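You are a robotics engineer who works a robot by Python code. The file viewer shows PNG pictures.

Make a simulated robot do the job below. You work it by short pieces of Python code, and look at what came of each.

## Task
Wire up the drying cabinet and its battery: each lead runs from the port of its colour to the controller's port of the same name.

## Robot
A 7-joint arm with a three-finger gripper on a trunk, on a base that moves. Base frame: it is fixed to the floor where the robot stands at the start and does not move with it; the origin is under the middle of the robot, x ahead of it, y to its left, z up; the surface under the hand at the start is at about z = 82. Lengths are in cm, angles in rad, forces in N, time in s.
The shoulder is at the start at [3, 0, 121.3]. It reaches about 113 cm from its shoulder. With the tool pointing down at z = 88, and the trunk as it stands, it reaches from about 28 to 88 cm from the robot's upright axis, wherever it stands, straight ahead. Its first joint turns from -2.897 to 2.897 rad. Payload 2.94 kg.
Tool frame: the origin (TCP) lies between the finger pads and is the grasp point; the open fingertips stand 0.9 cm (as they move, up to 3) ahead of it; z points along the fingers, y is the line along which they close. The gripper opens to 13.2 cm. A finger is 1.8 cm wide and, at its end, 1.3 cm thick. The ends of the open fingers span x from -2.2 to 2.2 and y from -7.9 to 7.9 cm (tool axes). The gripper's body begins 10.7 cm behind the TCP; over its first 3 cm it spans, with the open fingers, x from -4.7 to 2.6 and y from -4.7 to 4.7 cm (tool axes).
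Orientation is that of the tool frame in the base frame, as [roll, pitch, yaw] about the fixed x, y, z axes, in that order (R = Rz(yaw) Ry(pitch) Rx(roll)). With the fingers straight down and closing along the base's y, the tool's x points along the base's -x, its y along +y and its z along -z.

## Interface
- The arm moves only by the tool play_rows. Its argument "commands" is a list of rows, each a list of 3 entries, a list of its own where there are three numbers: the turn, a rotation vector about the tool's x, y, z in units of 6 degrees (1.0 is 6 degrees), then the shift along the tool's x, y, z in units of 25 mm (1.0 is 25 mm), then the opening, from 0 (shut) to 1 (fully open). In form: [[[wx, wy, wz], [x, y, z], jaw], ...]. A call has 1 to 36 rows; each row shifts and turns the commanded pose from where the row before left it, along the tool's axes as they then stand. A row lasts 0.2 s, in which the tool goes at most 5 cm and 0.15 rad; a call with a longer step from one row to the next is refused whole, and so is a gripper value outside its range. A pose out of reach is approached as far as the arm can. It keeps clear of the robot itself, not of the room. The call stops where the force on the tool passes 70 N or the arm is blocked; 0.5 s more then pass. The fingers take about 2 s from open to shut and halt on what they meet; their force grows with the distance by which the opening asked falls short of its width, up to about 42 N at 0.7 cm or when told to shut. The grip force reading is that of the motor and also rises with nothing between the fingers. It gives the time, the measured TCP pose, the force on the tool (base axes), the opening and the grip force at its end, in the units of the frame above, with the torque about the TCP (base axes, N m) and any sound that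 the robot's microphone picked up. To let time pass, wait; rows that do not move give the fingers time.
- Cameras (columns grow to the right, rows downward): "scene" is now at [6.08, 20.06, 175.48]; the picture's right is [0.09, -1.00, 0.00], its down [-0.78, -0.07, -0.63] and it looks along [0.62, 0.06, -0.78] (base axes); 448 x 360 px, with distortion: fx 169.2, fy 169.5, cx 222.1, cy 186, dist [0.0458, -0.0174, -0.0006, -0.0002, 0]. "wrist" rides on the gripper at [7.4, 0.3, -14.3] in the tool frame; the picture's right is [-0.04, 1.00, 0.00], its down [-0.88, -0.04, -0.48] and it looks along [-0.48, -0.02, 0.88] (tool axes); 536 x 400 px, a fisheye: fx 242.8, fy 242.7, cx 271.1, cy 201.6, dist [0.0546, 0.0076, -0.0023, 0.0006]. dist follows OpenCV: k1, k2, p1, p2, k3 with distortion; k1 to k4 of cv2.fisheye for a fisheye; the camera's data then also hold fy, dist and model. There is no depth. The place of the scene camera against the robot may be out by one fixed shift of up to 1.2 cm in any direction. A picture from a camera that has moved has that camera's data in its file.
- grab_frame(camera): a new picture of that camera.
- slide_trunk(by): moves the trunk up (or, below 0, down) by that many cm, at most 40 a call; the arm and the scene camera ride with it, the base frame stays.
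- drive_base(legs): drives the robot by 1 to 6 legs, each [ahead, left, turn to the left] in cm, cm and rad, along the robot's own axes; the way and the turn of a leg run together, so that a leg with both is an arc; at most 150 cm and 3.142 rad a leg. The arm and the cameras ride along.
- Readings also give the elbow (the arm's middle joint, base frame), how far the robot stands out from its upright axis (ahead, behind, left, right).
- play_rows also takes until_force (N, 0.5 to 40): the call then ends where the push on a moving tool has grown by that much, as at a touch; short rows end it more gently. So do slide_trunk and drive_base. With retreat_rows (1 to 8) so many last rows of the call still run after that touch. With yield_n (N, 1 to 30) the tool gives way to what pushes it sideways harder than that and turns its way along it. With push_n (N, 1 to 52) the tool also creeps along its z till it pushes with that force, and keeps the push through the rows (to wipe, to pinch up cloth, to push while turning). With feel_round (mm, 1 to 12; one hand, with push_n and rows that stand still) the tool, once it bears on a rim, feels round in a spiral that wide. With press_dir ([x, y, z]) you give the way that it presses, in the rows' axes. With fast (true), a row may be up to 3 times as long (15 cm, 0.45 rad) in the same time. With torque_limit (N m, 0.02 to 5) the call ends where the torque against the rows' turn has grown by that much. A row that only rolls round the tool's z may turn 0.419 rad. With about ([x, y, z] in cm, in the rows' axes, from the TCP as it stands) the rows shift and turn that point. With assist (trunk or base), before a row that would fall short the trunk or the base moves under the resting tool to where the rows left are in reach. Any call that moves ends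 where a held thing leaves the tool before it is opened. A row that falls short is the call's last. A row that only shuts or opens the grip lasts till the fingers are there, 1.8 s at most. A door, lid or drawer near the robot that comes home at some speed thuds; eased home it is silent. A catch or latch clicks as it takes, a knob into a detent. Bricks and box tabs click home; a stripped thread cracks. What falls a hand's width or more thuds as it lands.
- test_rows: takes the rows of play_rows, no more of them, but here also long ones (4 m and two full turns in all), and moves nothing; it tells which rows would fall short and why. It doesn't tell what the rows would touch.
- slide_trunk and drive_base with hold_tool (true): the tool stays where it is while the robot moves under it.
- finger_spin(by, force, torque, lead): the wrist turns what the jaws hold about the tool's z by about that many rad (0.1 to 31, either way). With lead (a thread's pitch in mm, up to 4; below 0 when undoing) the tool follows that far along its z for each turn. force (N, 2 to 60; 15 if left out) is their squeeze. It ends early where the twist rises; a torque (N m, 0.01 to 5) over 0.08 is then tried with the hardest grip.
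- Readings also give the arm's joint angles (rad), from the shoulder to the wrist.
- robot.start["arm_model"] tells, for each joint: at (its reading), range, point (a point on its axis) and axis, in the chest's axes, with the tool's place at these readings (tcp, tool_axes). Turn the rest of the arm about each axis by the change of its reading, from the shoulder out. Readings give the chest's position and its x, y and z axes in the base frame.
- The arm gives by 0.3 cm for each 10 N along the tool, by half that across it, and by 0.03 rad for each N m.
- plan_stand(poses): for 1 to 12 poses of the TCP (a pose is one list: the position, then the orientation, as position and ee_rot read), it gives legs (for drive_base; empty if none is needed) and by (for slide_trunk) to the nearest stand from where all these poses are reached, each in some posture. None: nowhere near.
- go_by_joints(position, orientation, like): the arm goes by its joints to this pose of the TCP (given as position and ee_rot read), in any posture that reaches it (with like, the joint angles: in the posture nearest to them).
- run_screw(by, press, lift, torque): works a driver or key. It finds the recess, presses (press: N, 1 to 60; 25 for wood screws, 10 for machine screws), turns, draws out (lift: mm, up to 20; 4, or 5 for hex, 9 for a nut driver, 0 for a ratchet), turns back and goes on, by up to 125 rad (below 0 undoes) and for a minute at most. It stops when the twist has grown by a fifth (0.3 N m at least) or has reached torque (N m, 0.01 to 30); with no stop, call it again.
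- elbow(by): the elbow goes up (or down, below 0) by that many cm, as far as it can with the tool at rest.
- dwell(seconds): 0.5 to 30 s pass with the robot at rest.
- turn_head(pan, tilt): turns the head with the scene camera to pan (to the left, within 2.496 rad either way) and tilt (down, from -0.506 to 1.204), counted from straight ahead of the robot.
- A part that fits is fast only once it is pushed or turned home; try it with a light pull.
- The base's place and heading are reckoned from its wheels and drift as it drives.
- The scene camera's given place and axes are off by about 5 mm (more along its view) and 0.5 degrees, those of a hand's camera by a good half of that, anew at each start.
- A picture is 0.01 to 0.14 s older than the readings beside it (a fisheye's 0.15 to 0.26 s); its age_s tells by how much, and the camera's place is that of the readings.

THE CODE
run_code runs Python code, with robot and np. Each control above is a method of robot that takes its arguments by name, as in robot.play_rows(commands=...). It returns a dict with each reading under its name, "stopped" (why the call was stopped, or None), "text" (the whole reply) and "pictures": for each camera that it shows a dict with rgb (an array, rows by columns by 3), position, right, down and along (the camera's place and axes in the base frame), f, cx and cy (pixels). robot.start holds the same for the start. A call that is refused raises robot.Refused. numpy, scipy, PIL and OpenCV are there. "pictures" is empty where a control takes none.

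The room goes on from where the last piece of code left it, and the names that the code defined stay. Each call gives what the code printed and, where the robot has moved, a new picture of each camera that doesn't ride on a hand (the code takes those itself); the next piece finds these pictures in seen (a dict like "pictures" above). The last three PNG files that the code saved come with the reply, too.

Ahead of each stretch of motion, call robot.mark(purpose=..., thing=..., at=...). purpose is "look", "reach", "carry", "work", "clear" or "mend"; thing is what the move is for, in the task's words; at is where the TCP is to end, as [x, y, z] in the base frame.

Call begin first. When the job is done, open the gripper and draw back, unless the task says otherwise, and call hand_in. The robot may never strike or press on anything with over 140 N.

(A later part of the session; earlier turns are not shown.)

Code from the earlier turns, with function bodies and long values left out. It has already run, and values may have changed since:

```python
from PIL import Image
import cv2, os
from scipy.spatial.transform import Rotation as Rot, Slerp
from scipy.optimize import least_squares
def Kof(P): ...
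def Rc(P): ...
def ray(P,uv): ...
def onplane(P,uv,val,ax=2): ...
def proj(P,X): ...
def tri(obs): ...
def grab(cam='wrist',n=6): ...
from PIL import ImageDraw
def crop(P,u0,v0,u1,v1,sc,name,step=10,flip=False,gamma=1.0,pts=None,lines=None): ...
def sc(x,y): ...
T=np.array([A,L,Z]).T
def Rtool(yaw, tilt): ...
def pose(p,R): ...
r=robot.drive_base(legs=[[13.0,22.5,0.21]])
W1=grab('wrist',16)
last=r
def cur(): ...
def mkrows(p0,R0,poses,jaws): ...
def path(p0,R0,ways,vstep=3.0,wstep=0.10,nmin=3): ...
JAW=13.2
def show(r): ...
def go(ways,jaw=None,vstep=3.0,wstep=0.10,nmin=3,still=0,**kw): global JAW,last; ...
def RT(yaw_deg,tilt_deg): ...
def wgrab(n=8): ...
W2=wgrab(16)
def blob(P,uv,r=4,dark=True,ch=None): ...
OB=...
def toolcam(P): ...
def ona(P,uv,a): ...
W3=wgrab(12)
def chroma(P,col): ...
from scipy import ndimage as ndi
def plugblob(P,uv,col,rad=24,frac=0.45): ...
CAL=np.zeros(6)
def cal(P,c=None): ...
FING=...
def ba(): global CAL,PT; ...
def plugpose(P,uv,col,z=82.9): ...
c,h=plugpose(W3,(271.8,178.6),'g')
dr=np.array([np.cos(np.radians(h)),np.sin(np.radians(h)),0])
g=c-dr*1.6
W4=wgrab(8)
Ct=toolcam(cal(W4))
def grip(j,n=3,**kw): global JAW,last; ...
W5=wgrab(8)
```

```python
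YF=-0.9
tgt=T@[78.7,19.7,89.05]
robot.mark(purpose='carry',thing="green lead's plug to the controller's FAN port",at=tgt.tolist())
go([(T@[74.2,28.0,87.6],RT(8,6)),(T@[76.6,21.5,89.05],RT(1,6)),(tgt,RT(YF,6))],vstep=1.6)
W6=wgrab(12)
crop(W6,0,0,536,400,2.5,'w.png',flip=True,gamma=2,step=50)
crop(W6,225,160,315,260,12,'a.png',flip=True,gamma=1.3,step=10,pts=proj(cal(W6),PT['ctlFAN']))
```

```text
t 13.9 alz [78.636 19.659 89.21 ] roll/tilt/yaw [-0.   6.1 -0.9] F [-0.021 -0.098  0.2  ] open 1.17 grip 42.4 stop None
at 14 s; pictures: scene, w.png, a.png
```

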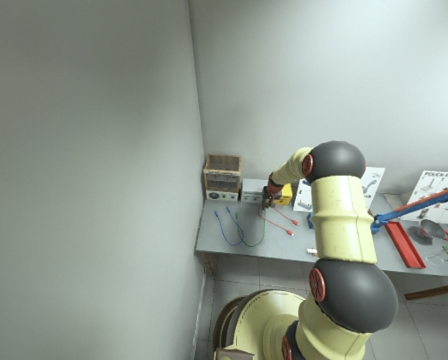

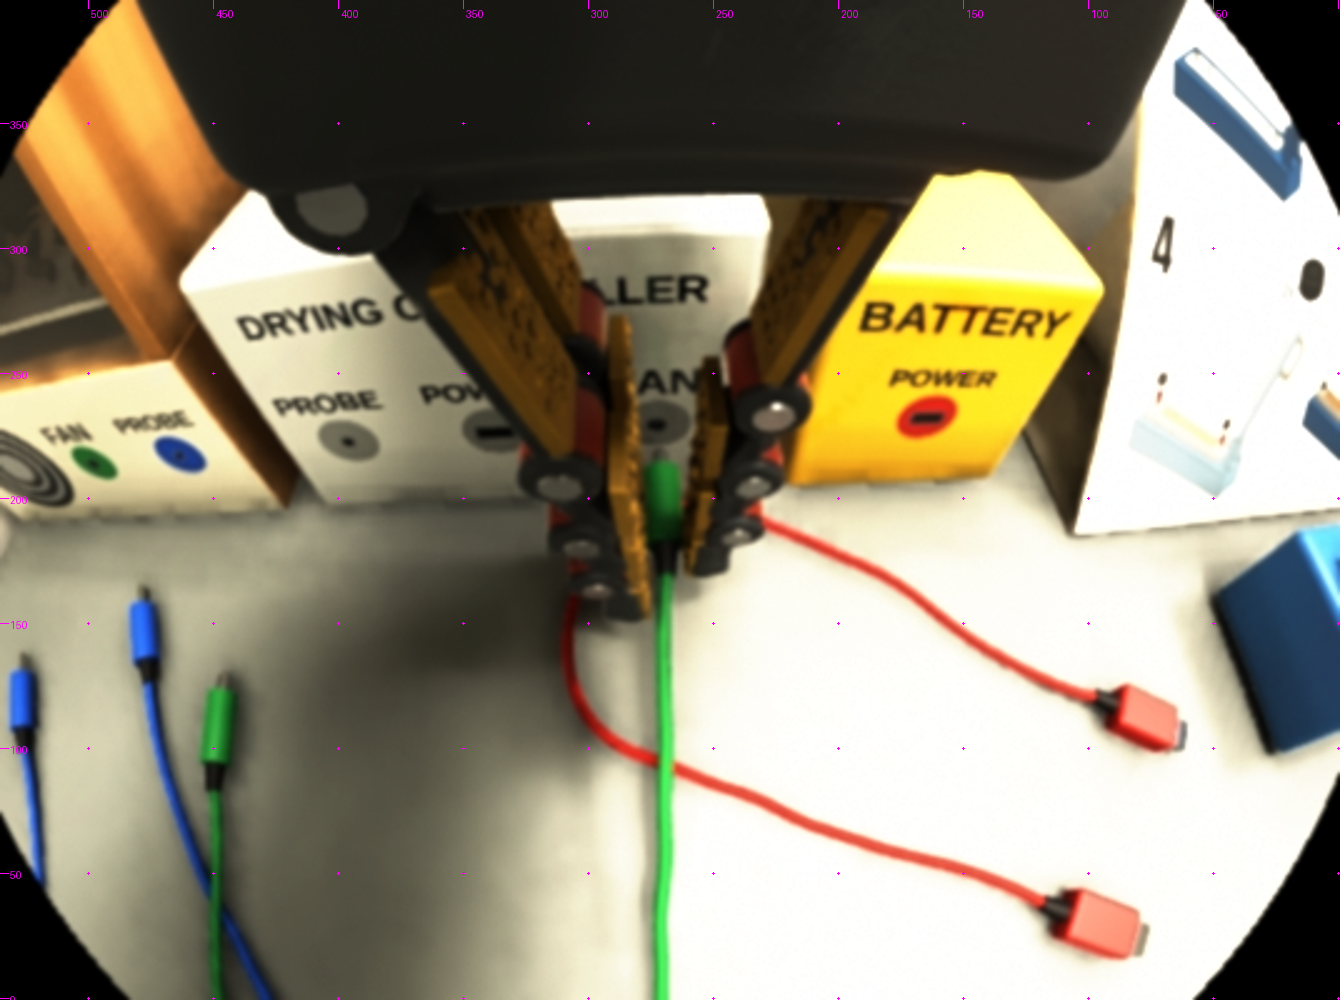

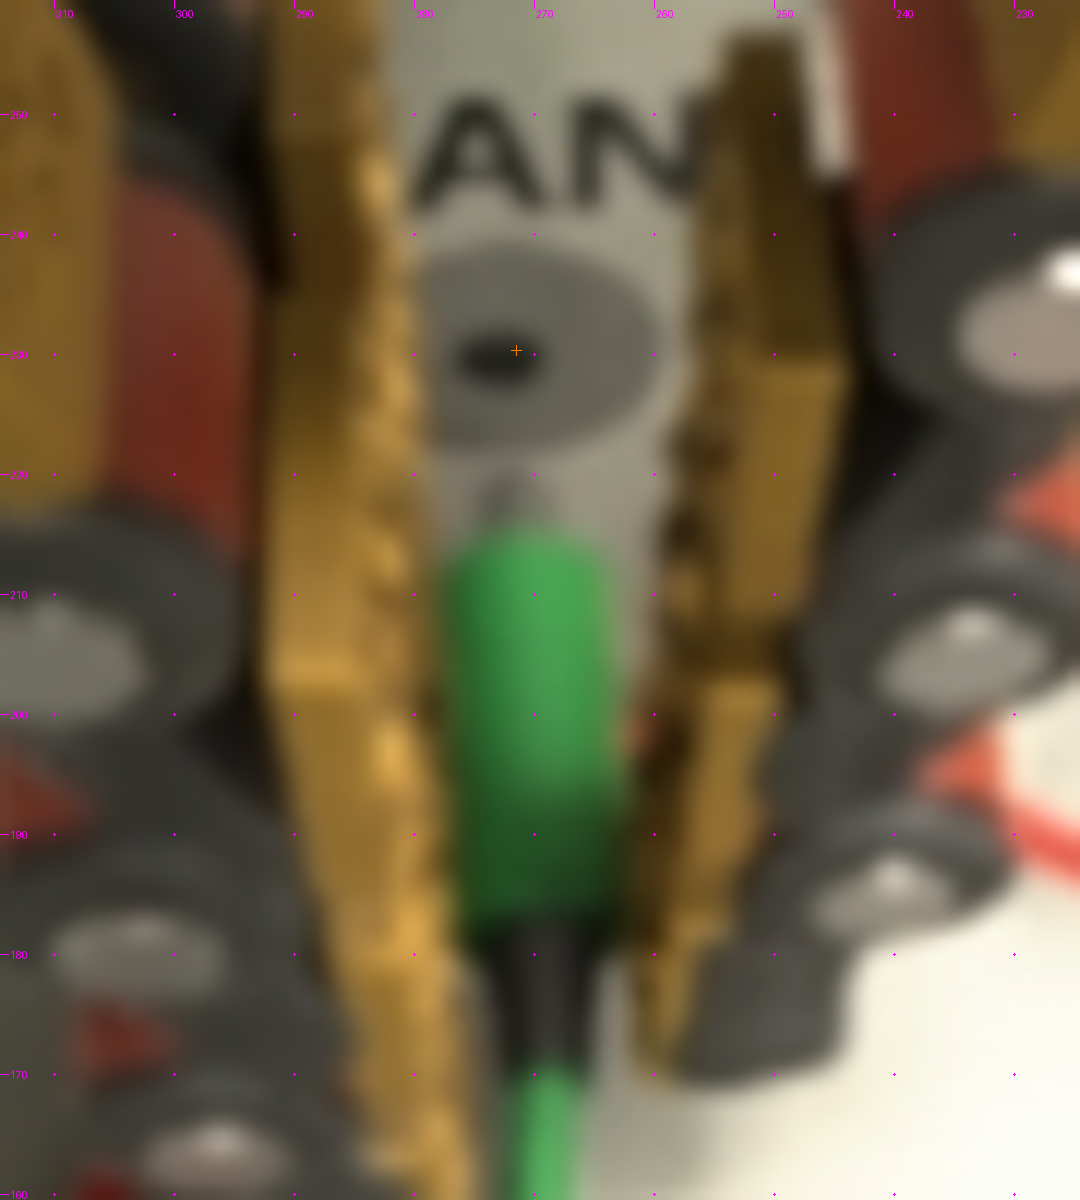

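```python
def addobs(P,k,uv=None,r=5):
    if uv is None: uv=proj(cal(P),PT[k])[0]
    b=blob(P,uv,r,ch={'bat':0,'cabPROBE':2}.get(k,1)); OB.setdefault(k,[]).append((P,b)); print(k,'pred',np.round(uv,1),'found',b)
addobs(W6,'ctlFAN',r=6);addobs(W6,'ctlPROBE');addobs(W6,'cabFAN',r=4);addobs(W6,'bat',r=8)
addobs(W6,'cabPROBE',(463,217),r=4);OB['cabPROBE'].append((W1,blob(W1,(320.5,216.4),6,ch=0)))
for k in['ctlFAN','bat']: addobs(W4,k,r=6)
OB['g2'].append((W4,plugblob(W4,(268,198),'g')[0]))
for k,uv in [('b2',(477,147))]: OB[k].append((W6,plugblob(W6,uv,k[0])[0]))
ba()
Q=cal(W6); tcp=W6['tcp']@T
tip=onplane(Q,(271.7,218.2),tcp[2]-2.51)@T; print('tip',tip,tip-tcp)
print('rear',onplane(Q,(269.3,180.5),tcp[2]-2.51)@T,'front',onplane(Q,(270.7,210.5),tcp[2]-2.51)@T)
for a in (83.6,83.8,84.0): print(ona(Q,OB['ctlFAN'][3][1],a))
print('bottom',onplane(Q,(390,198.5),82.0)@T,onplane(Q,(335,201),82.0)@T)
crop(W4,0,0,536,400,2.5,'w.png',flip=True,gamma=2,step=50)
crop(W6,140,210,190,255,22,'a.png',flip=True,gamma=1.0,step=10)
crop(W6,55,5,125,135,9,'b.png',flip=True,gamma=1.8,step=10)
```

```text
ctlFAN pred [271.5 230.3] found [272.968 229.383]
ctlPROBE pred [394.5 223.4] found [395.96 222.57]
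cabFAN pred [496.4 214.9] found [498.054 213.799]
bat pred [164.1 232.8] found [164.6   232.112]
cabPROBE pred [463 217] found [463.739 216.754]
ctlFAN pred [157.9 289.2] found [159.596 287.644]
bat pred [ 67.7 270. ] found [ 69.789 268.792]
cal [0.081 0.163 0.   ] [-0.154 -0.158  0.023] cost 35.58844584436532
cabFAN [84.12  45.193 86.631] [[0.4, -0.2], [0.4, -1.3], [0.3, 0.2], [-0.8, 0.4]]
ctlPROBE [83.922 31.221 86.626] [[0.6, 0.2], [0.4, -1.3], [0.2, 0.2], [-0.8, 0.3]]
ctlFAN [83.781 19.698 86.622] [[0.8, 0.3], [0.5, -1.4], [0.2, 0.0], [-0.7, 0.3], [-1.1, 1.3]]
bat [83.73   9.492 86.547] [[0.5, 0.6], [0.4, -1.3], [0.1, -0.1], [-0.2, 0.3], [-1.4, 0.8]]
ctlPOWER [84.562 24.416 85.469] [[-3.5, 0.2], [0.3, 0.1]]
g2 [75.297 28.626 83.192] [[0.2, 0.3], [0.1, -1.5], [0.2, 0.2], [-0.1, 0.9]]
g1 [74.025 36.58  82.669] [[0.4, 0.1], [0.3, -1.9], [0.4, 0.4]]
b2 [77.722 42.036 82.787] [[0.4, 0.3], [0.3, -1.3], [0.4, 0.1], [-0.7, 0.5]]
b1 [74.011 49.163 82.746] [[0.4, 0.2], [0.2, -1.3], [0.5, 0.2]]
cabPROBE [84.034 39.625 86.603] [[-0.8, 0.5], [0.5, -0.4]]
tip [82.425 19.727 86.7  ] [ 3.789  0.068 -2.51 ]
rear [78.771 19.759 86.7  ] front [81.61  19.693 86.7  ]
[83.6   19.769 86.794]
[83.8   19.76  86.566]
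[84.    19.752 86.337]
bottom [84.378 32.75  82.   ] [84.314 26.36  82.   ]
at 14 s; pictures: w.png, a.png, b.png
```

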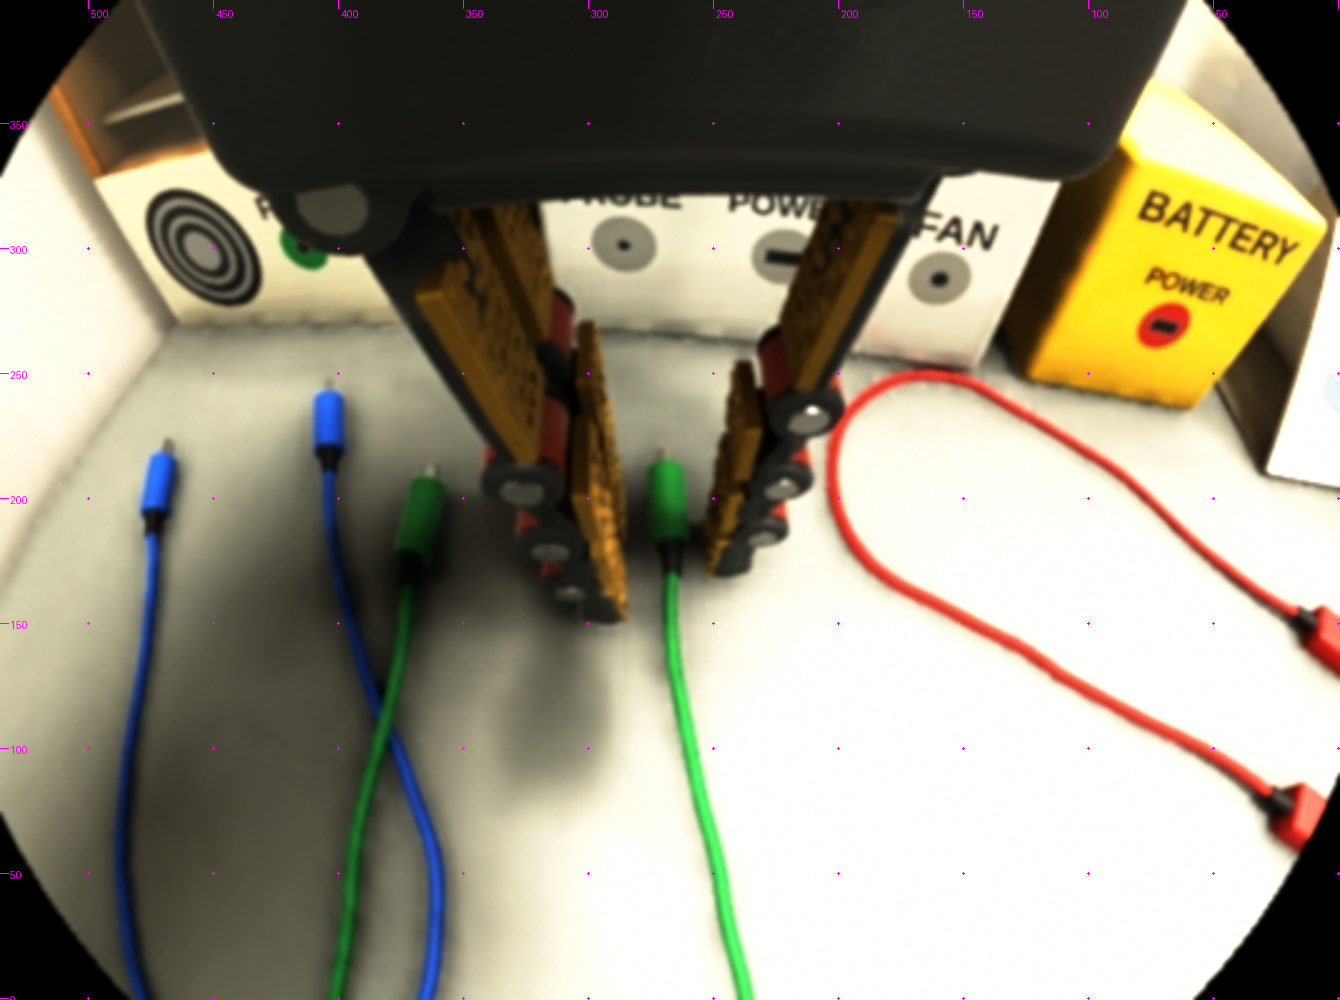

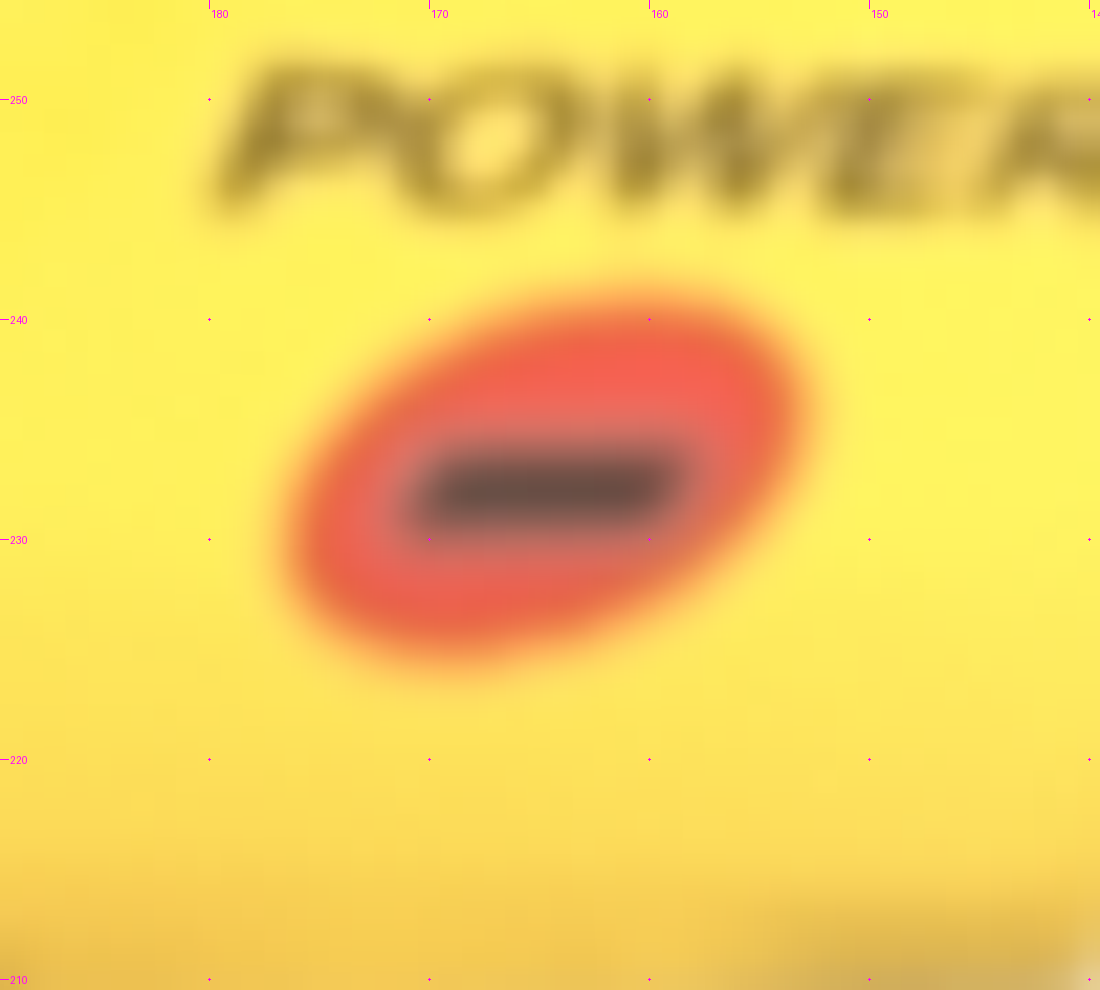

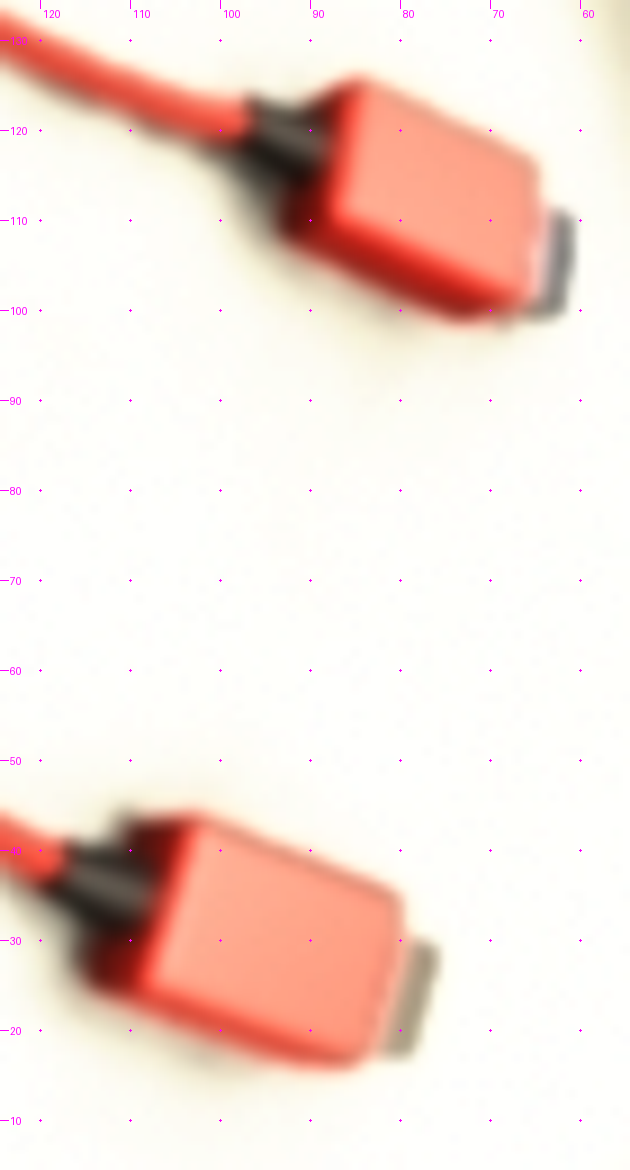

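```python
del OB['ctlPOWER']
p=cur()[0]@T
robot.mark(purpose='work',thing="green lead's plug into the controller's FAN port",at=(T@[80.9,19.69,89.05]).tolist())
go([(T@[79.5,19.70,89.05],RT(YF,6)),(T@[80.95,19.68,89.05],RT(YF,6))],vstep=0.2,until_force=4)
W7=wgrab(10)
crop(W7,225,160,315,260,12,'a.png',flip=True,gamma=1.0,step=10,pts=proj(cal(W7),PT['ctlFAN']))
print(last['text'])
```

```text
t 16.6 alz [80.396 19.765 89.06 ] roll/tilt/yaw [-0.   6.  -0.9] F [-0.483  0.614 -0.7  ] open 1.17 grip 41.7 stop stopped in row 11: the force on the tool changed by as much as was asked; the commanded pose now lies on the row's line, as far along as the tool got
time_s: 16.6
position: [74.51, 36.09, 89.06]
ee_rot: [-3.141, 0.105, -2.948]
wrist_force: [-0.6, 0.5, -0.7]
wrist_torque: [0.02, 0.07, 0.0]
opening: 1.17
grip_force: 41.7
joint angles: [0.01, 0.49, 0.581, 1.475, -0.002, 0.483, 0.007]
elbow: [44.75, 30.28, 147.75]
joints allow a turn about the tool's z of: [2.967, -2.967]
trunk travel left (down, up): [-27.6, 26.4]
robot x, y, heading: [10.65, 23.03, 0.207]
stands out: [68.6, 30.1, 28.1, 27.0]
chest position: [11.36, 23.38, 121.17]
chest axes: [[0.9782, 0.2076, -0.0055], [-0.2076, 0.9782, -0.001], [0.0051, 0.0021, 1.0]]
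head pan, tilt: [0.094, 0.89]
stopped in row 11: the force on the tool changed by as much as was asked; the commanded pose now lies on the row's line, as far along as the tool got
at 17 s; pictures: scene, a.png
```

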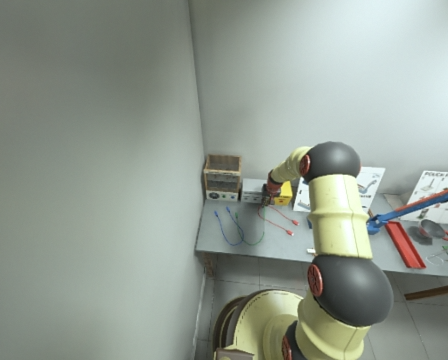

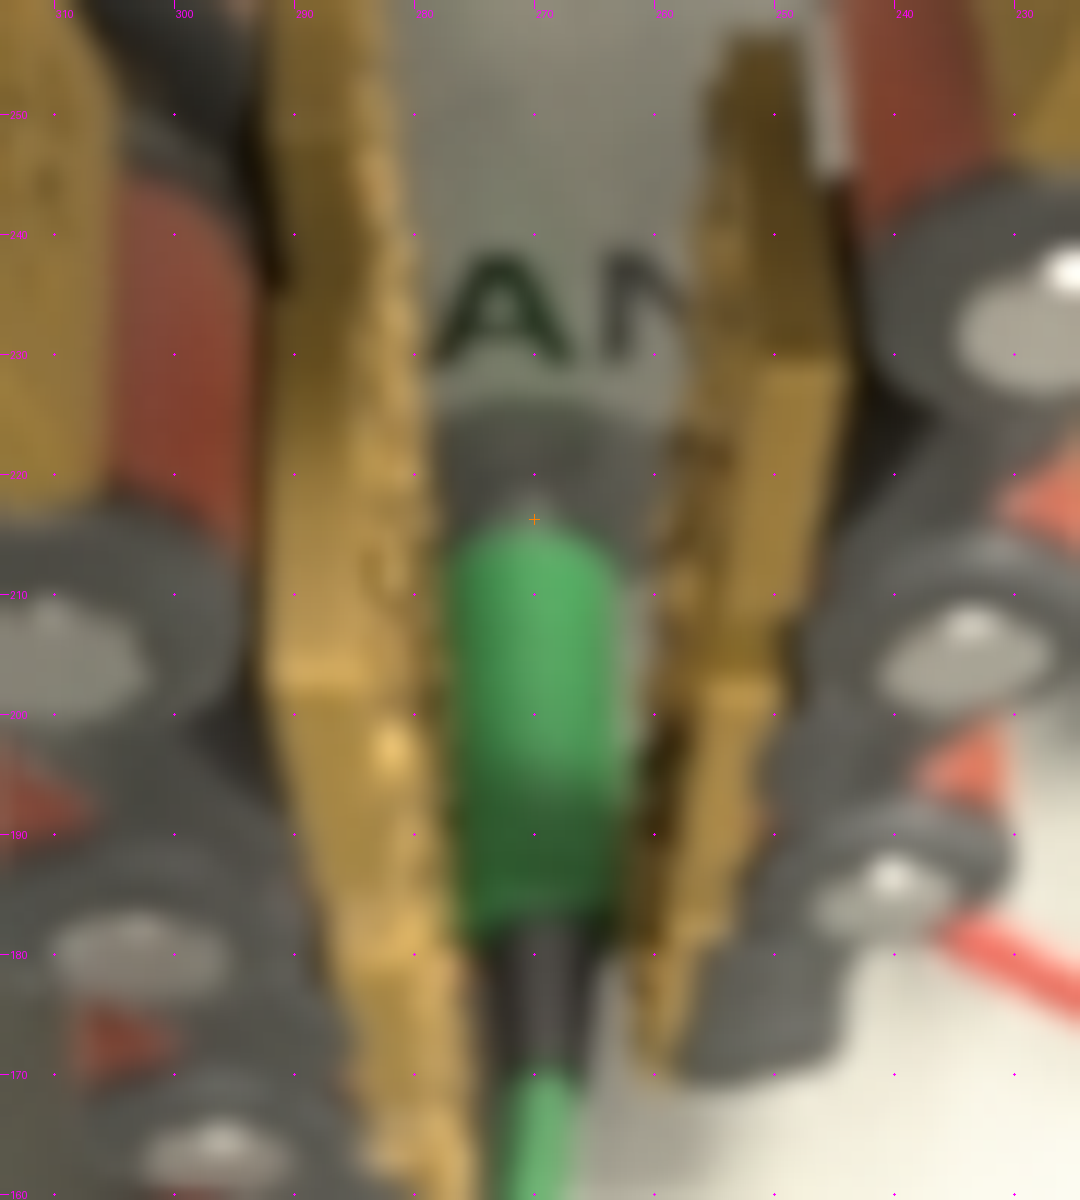

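```python
def push(d,yaw=None,**kw):
    yaw=YF if yaw is None else yaw
    p,R=cur(); v=T@[np.cos(np.radians(yaw)),np.sin(np.radians(yaw)),0]
    return go([(p+v*d,R)],**kw)
def extra(r):
    skip=('time_s','position','ee_rot','wrist_force','opening','grip_force','joint','elbow','trunk','robot x','stands','chest','head')
    print([l for l in r['text'].split('\n') if not l.startswith(skip)])
push(0.95,vstep=0.12,until_force=18,still=2); extra(last)
W8=wgrab(10)
crop(W8,225,160,315,260,12,'a.png',flip=True,gamma=1.0,step=10,pts=proj(cal(W8),PT['ctlFAN']))
for P in (W7,W8):
  for k in ('ctlPROBE','bat','cabPROBE'):
    uv=proj(cal(P),PT[k])[0]; print(k,blob(P,uv,8 if k=='bat' else 5,ch={'bat':0,'cabPROBE':2}.get(k,1))-uv)
```

```text
t 18.9 alz [80.8  19.74 89.03] roll/tilt/yaw [-0.1  5.6 -1.1] F [-8.283 -0.484  1.8  ] open 1.17 grip 42.3 stop None
['mean force: [-8.75, -2.45, 2.55]', 'wrist_torque: [-0.06, 0.16, -0.08]', 'heard: snap']
ctlPROBE [0.134 0.6  ]
bat [ 1.455 -0.076]
cabPROBE [-0.011  0.27 ]
ctlPROBE [1.364 0.085]
bat [ 1.907 -0.028]
cabPROBE [ 0.826 -0.511]
at 19 s; pictures: scene, a.png
```

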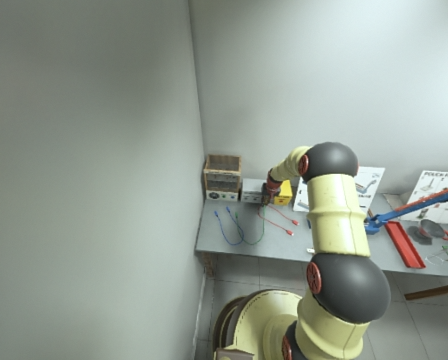

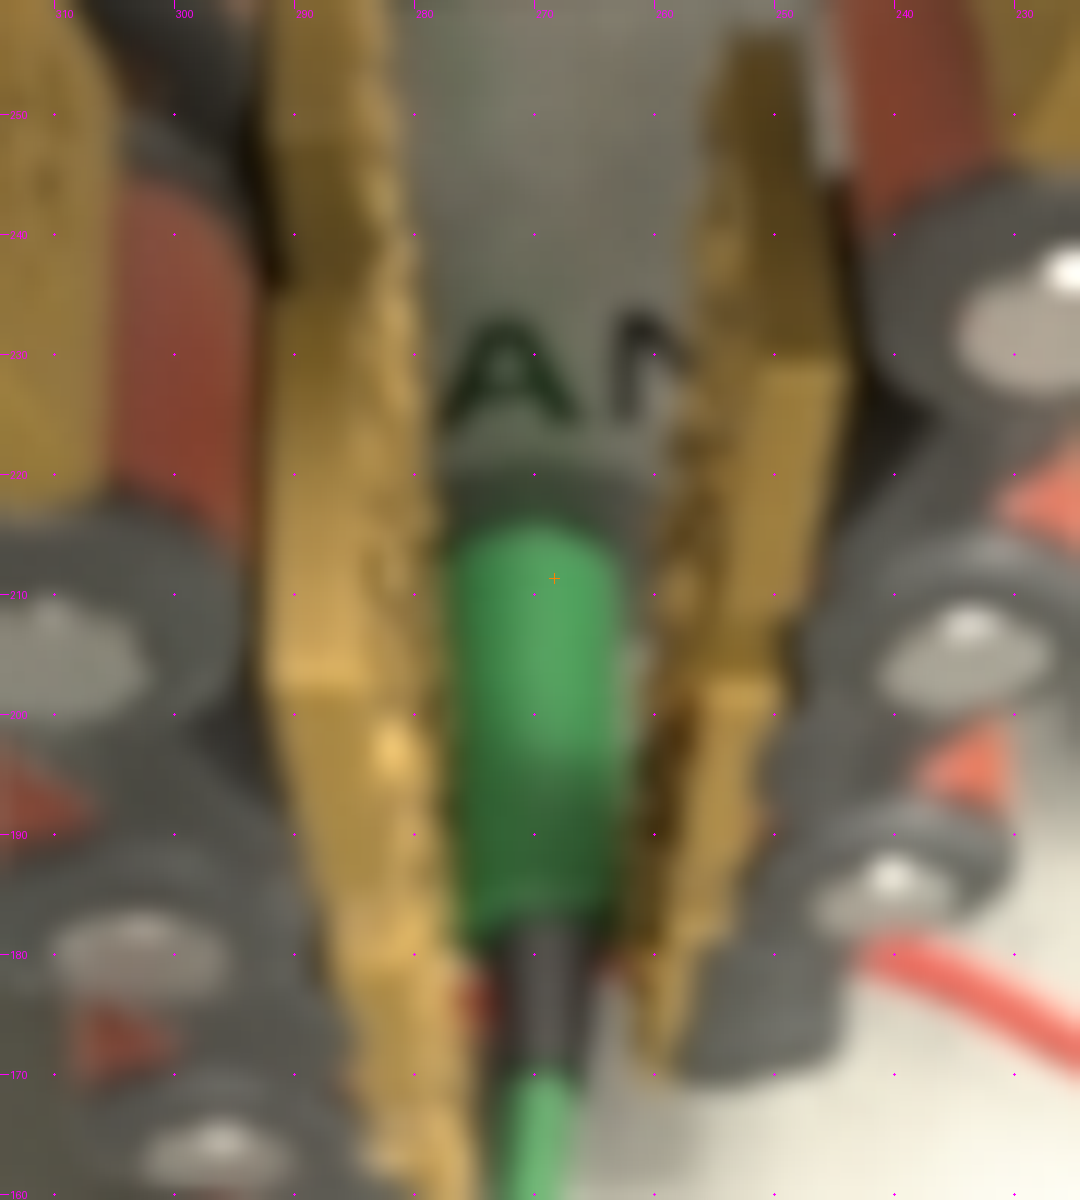

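```python
def meanF():
    return np.array(last.get('mean force',last['wrist_force']))@T
robot.mark(purpose='work',thing="light pull on the green lead's plug",at=list(last['position']))
push(-0.3,vstep=0.12,still=3); extra(last); print(meanF())
if meanF()[0]<1.0:
    push(-min(0.5,(2.8-meanF()[0])/17),vstep=0.12,still=3); extra(last); print(meanF())
W9=wgrab(8)
crop(W9,225,160,315,260,12,'a.png',flip=True,gamma=1.0,step=10)
```

```text
t 20.4 alz [80.786 19.723 89.01 ] roll/tilt/yaw [-0.1  6.  -0.9] F [-0.755  0.774 -1.4  ] open 1.17 grip 41.4 stop None
['mean force: [-1.82, 0.35, -0.37]', 'wrist_torque: [0.0, 0.08, 0.0]']
[-1.707  0.722 -0.37 ]
t 21.9 alz [80.769 19.737 88.99 ] roll/tilt/yaw [-0.1  6.4 -1. ] F [ 5.386 -0.637 -2.9  ] open 1.17 grip 42.0 stop None
['mean force: [5.06, -0.26, -2.5]', 'wrist_torque: [-0.04, -0.06, -0.04]']
[ 4.895 -1.309 -2.5  ]
at 22 s; pictures: scene, a.png
```

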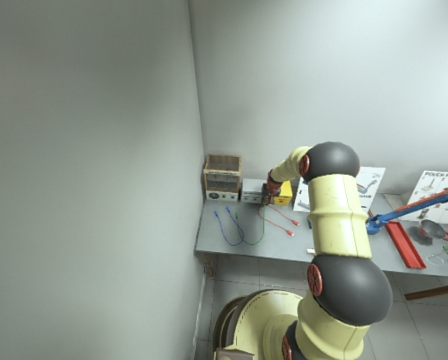

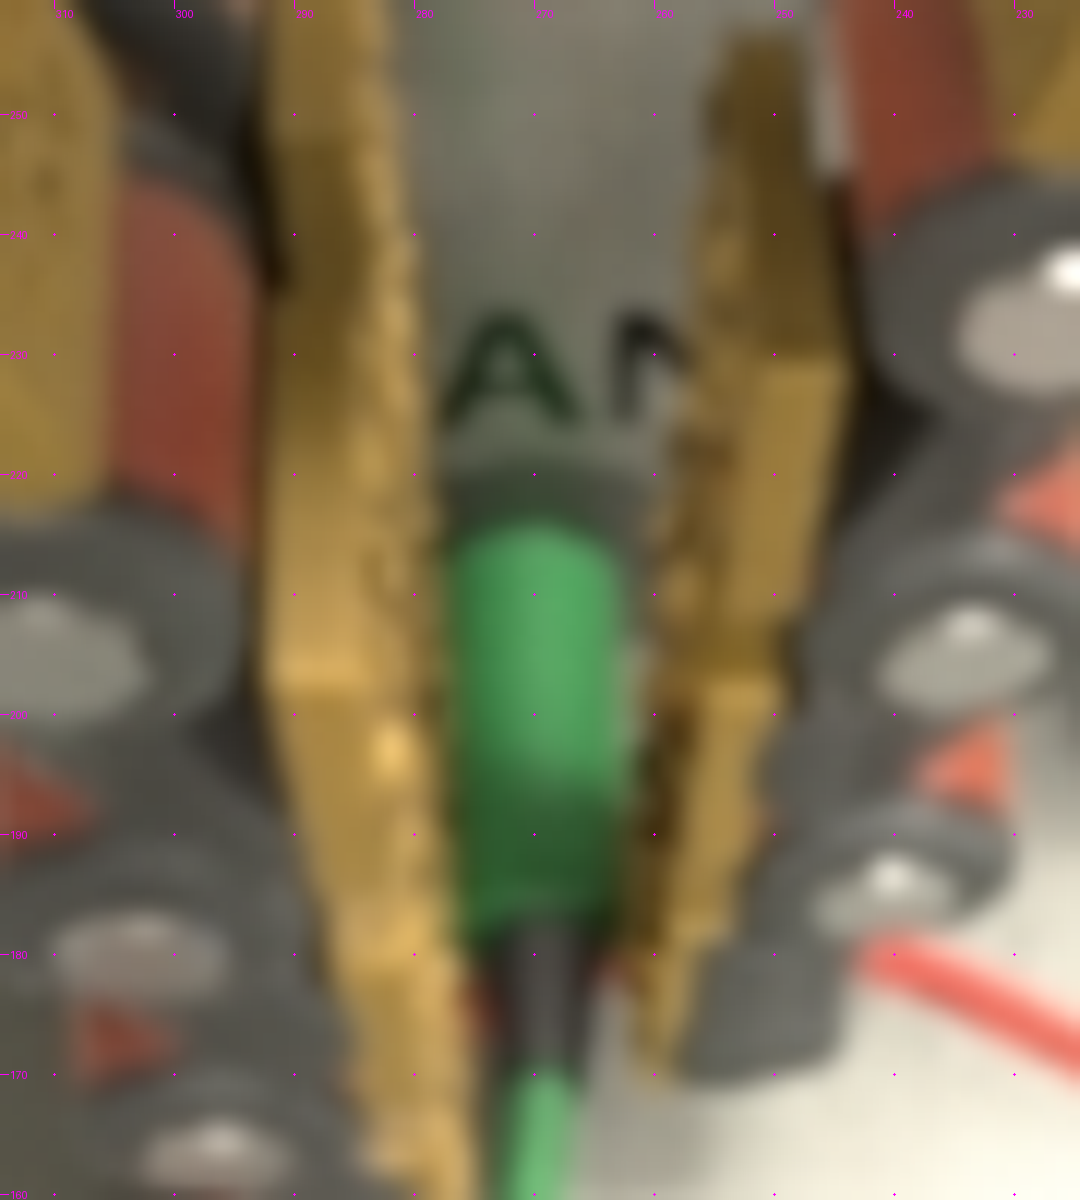

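```python
def dirv(h): return np.array([np.cos(np.radians(h)),np.sin(np.radians(h)),0])
robot.mark(purpose='clear',thing="green lead's plug in the controller",at=(T@[79.3,19.9,92]).tolist())
grip(2.5,1)
c=np.array([73.95,36.5,82.6]);h=8.3
g=c-dirv(h)*1.87; g[2]=87.3
robot.mark(purpose='reach',thing='green lead, second plug',at=(T@g).tolist())
go([(T@[79.3,19.9,91.6],RT(0,6.5)),(T@[74,31,91.5],RT(6,8)),(T@(g+[0,-0.4,1.8]),RT(h,9)),(T@g,RT(h,9))],jaw=2.5,vstep=2.4)
W10=wgrab(12)
crop(W10,0,0,536,400,2.5,'w.png',flip=True,gamma=2,step=50)
crop(W10,210,130,330,250,10,'a.png',flip=True,gamma=1.0,step=10,pts=proj(cal(W10),T@c))
```

```text
t 24.5 alz [80.885 19.753 89.09 ] roll/tilt/yaw [-0.3  6.1 -1.1] F [ 0.762 -0.265 -0.2  ] open 2.45 grip 0.1 stop None
t 27.2 alz [71.838 36.312 87.27 ] roll/tilt/yaw [0.3 8.8 8.4] F [ 0.021  0.098 -0.2  ] open 2.45 grip 0.1 stop None
at 27 s; pictures: scene, w.png, a.png
```

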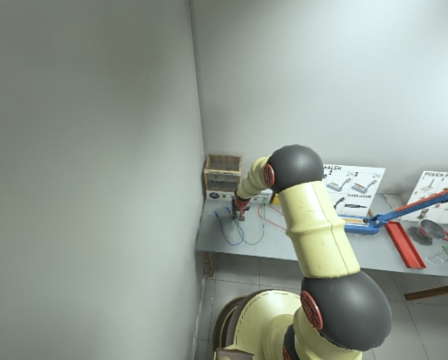

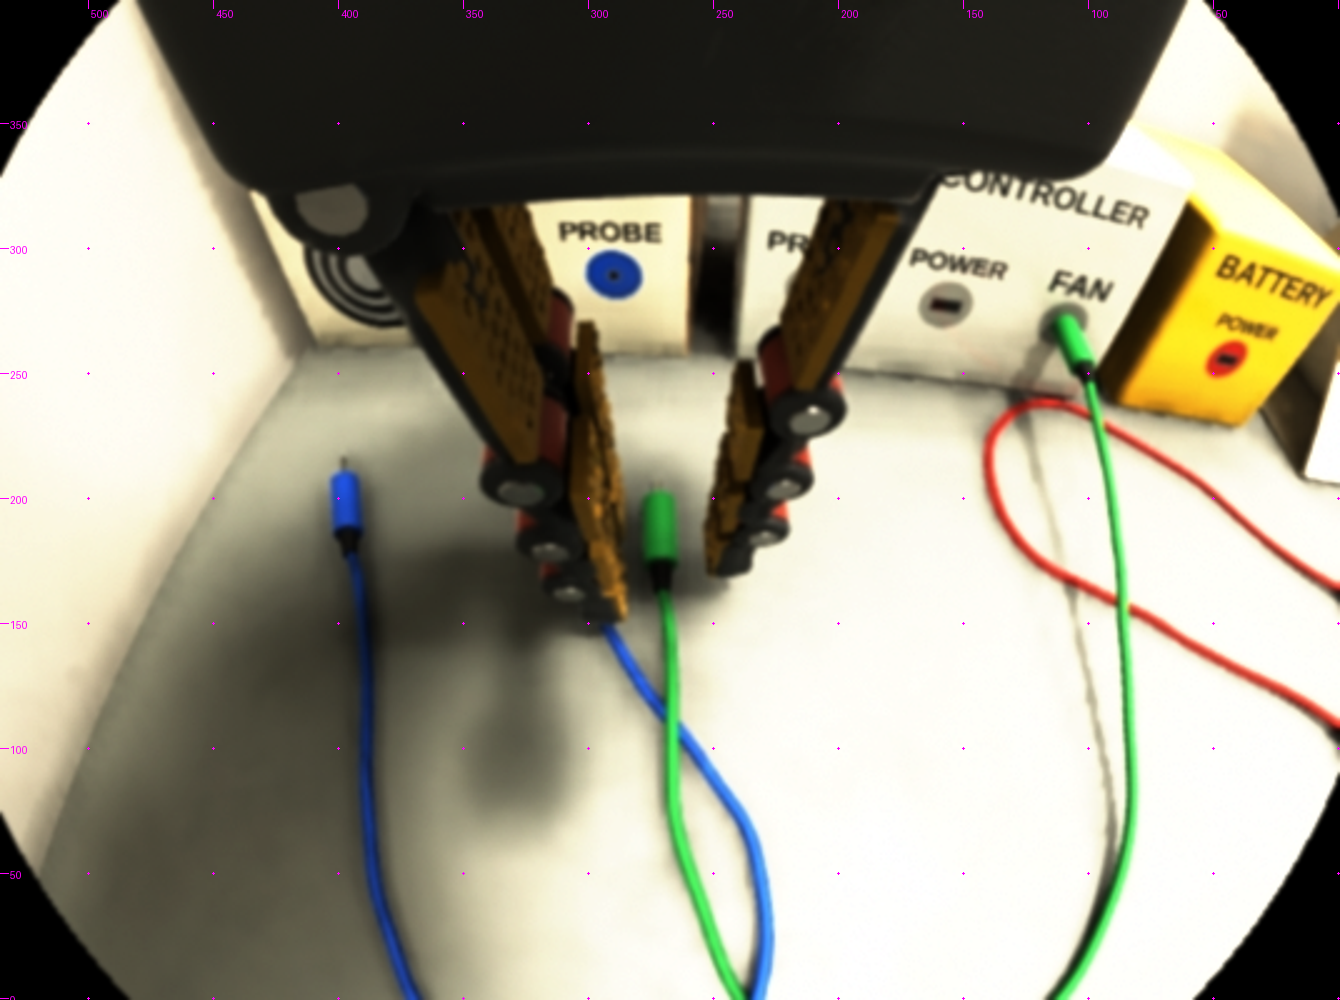

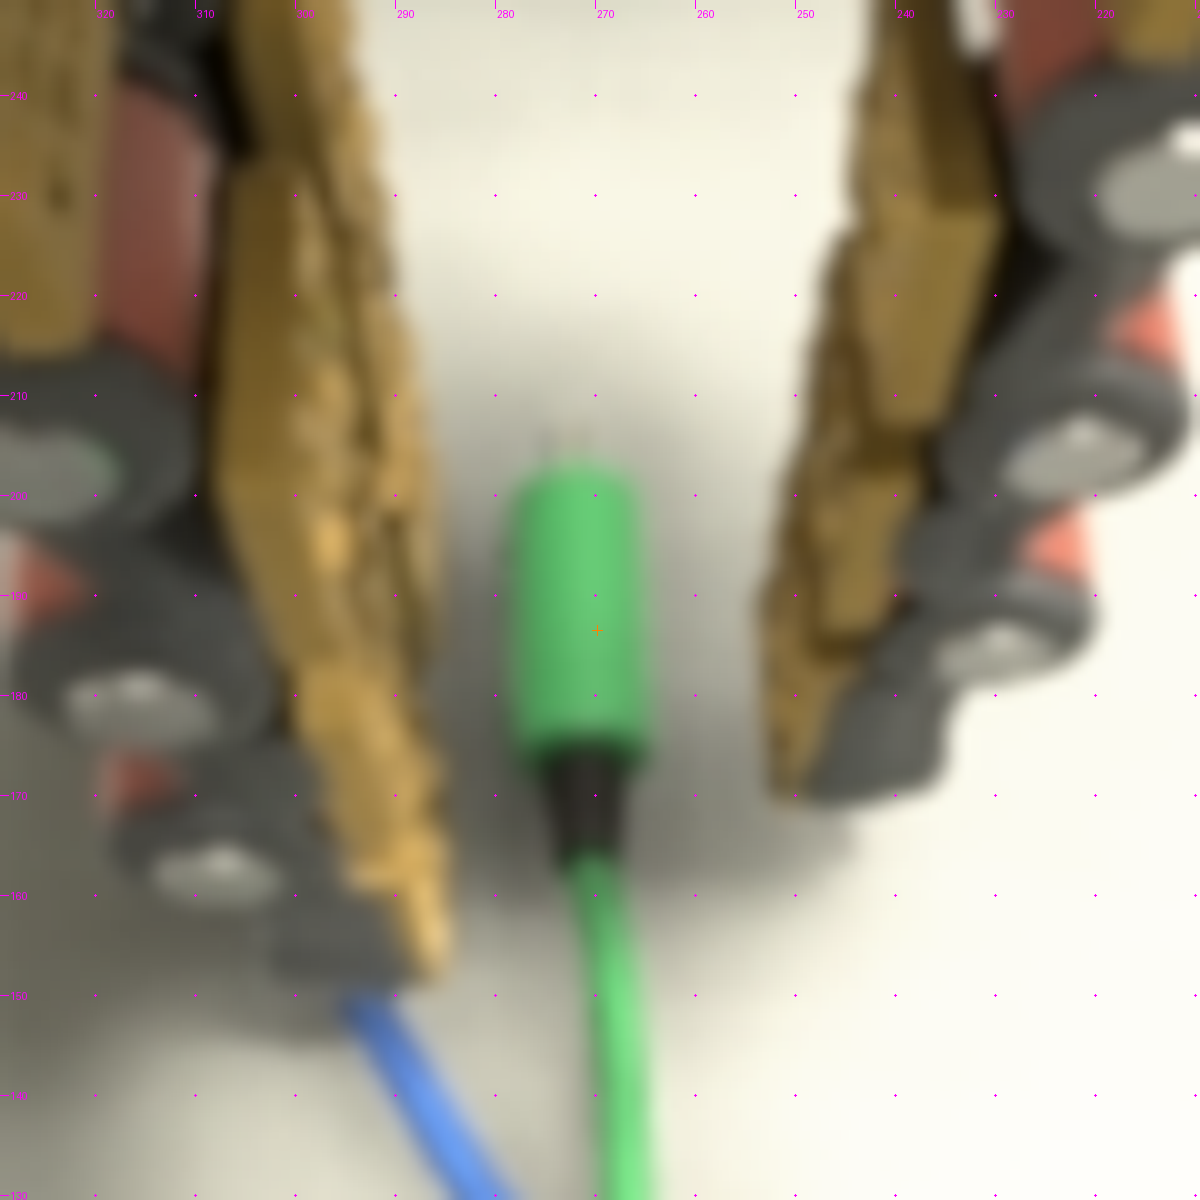

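```python
def topview(P,a0,a1,l0,l1,z,name,sc=40,polys=None,gamma=1.3):
    aa,ll=np.meshgrid(np.arange(a1,a0,-1/sc),np.arange(l1,l0,-1/sc),indexing='ij')
    X=np.c_[aa.ravel(),ll.ravel(),np.full(aa.size,z)]@T.T
    uv=proj(cal(P) if 'R' in P else P,X).astype(np.float32).reshape(aa.shape+(2,))
    im=cv2.remap(P['rgb'],uv[...,0],uv[...,1],cv2.INTER_CUBIC); im=((im/255.)**gamma*255).astype(np.uint8)
    I=Image.fromarray(im);D=ImageDraw.Draw(I); m=lambda a,l:((l1-l)*sc,(a1-a)*sc)
    st=2 if sc>=25 else 5
    for a in range(int(np.ceil(a0/st)*st),int(a1)+1,st):
        D.text((2,m(a,0)[1]-5),str(a),fill=(255,0,255))
        for l in range(int(np.ceil(l0/st)*st),int(l1)+1,st):
            x,y=m(a,l);D.ellipse([x-1,y-1,x+1,y+1],fill=(255,0,255));D.text((x-5,2),str(l),fill=(255,0,255))
    for pl in polys or []: D.line([m(*q[:2]) for q in list(pl)+[pl[0]]],fill=(255,128,0),width=2)
    I.save(name)
def foot(g,h,tilt,op):
    R=T.T@RT(h,tilt);o=op/2;out=[]
    for x0,x1,y0,y1 in[(.4,2.2,o,o+1.3),(-2.2,-.4,o,o+1.3),(-.9,.9,-o,-o-1.3)]:
        out.append([g+R@[x,y,2.9] for x,y in[(x0,y0),(x1,y0),(x1,y1),(x0,y1)]])
    return out
c,h=plugpose(W10,(271.7,188),'g',82.6);print(c,h)
print('ref g2',plugpose(W4,(268,198),'g',82.6),W4['tcp']@T,plugpose(W3,(271.8,178.6),'g',82.6))
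g=c-dirv(h)*1.95; g[2]=85.2
topview(W10,64,84,30,52,82.2,'a.png',polys=foot(g,h,9,1.8))
topview(W4,64,84,30,52,82.2,'b.png',polys=foot(g,h,9,1.8))
```

```text
[74.045 36.681 82.6  ] 6.959533822077581
ref g2 (array([75.606, 28.668, 82.6  ]), np.float64(10.363246290787965)) [73.882 28.536 85.07 ] (array([75.609, 28.646, 82.6  ]), np.float64(9.226357385149772))
at 27 s; pictures: a.png, b.png
```

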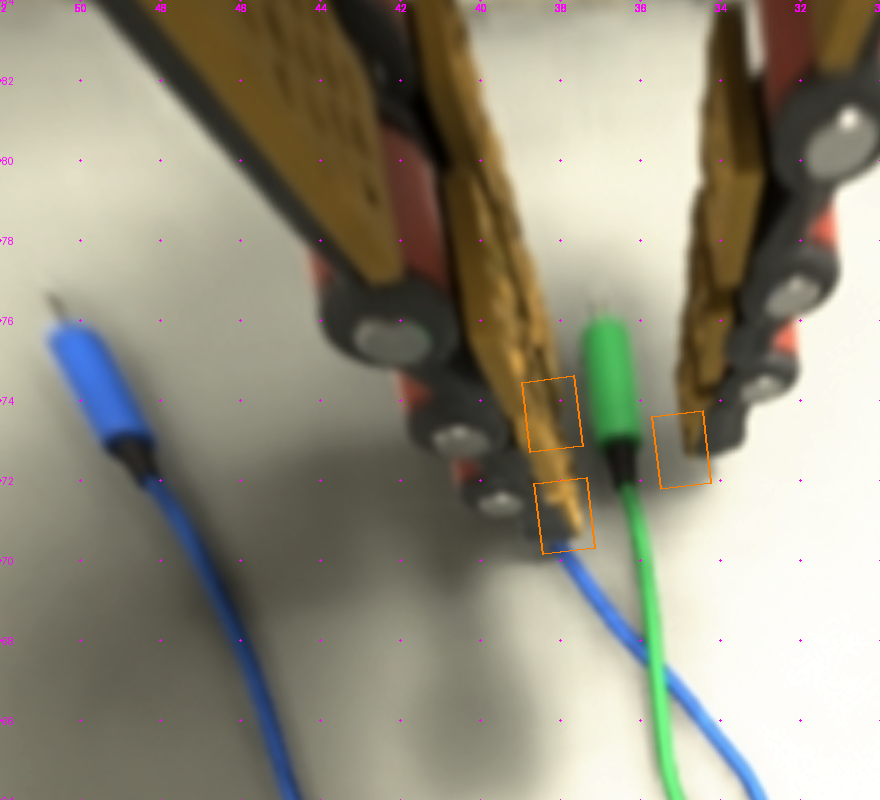

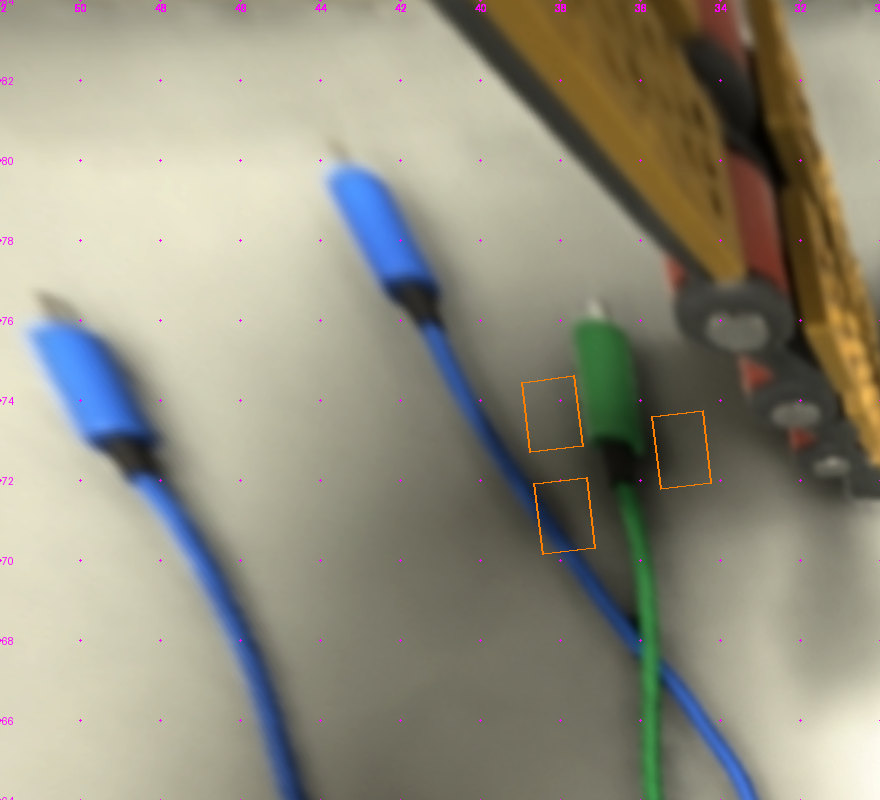

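```python
h=7.3
g=c-dirv(h)*2.0; g[2]=85.12
robot.mark(purpose='reach',thing='green lead, second plug',at=(T@g).tolist())
def at(g,h,d,z): q=g+dirv(h)*d; q[2]=z; return T@q
R=RT(h,9)
go([(at(g,h,1.2,86.6),R),(at(g,h,1.3,85.4),R),(at(g,h,0.1,85.3),R),(at(g,h,0,85.08),R)],jaw=1.8,vstep=0.35,until_force=3)
W11=wgrab(8)
crop(W11,210,110,330,230,10,'a.png',flip=True,gamma=1.0,step=10)
cc,hh=plugpose(W11,(269,198),'g',82.6);print(cc-W11['tcp']@T,hh)
```

```text
t 30.7 alz [72.272 36.383 85.5  ] roll/tilt/yaw [0.3 9.1 7.3] F [ 0.699 -0.558  0.9  ] open 1.8 grip 0.0 stop stopped in row 14: the force on the tool changed by as much as was asked; the commanded pose now lies on the row's line, as far along as the tool got
[ 2.013  0.324 -2.9  ] 7.626736159720665
at 31 s; pictures: scene, a.png
```

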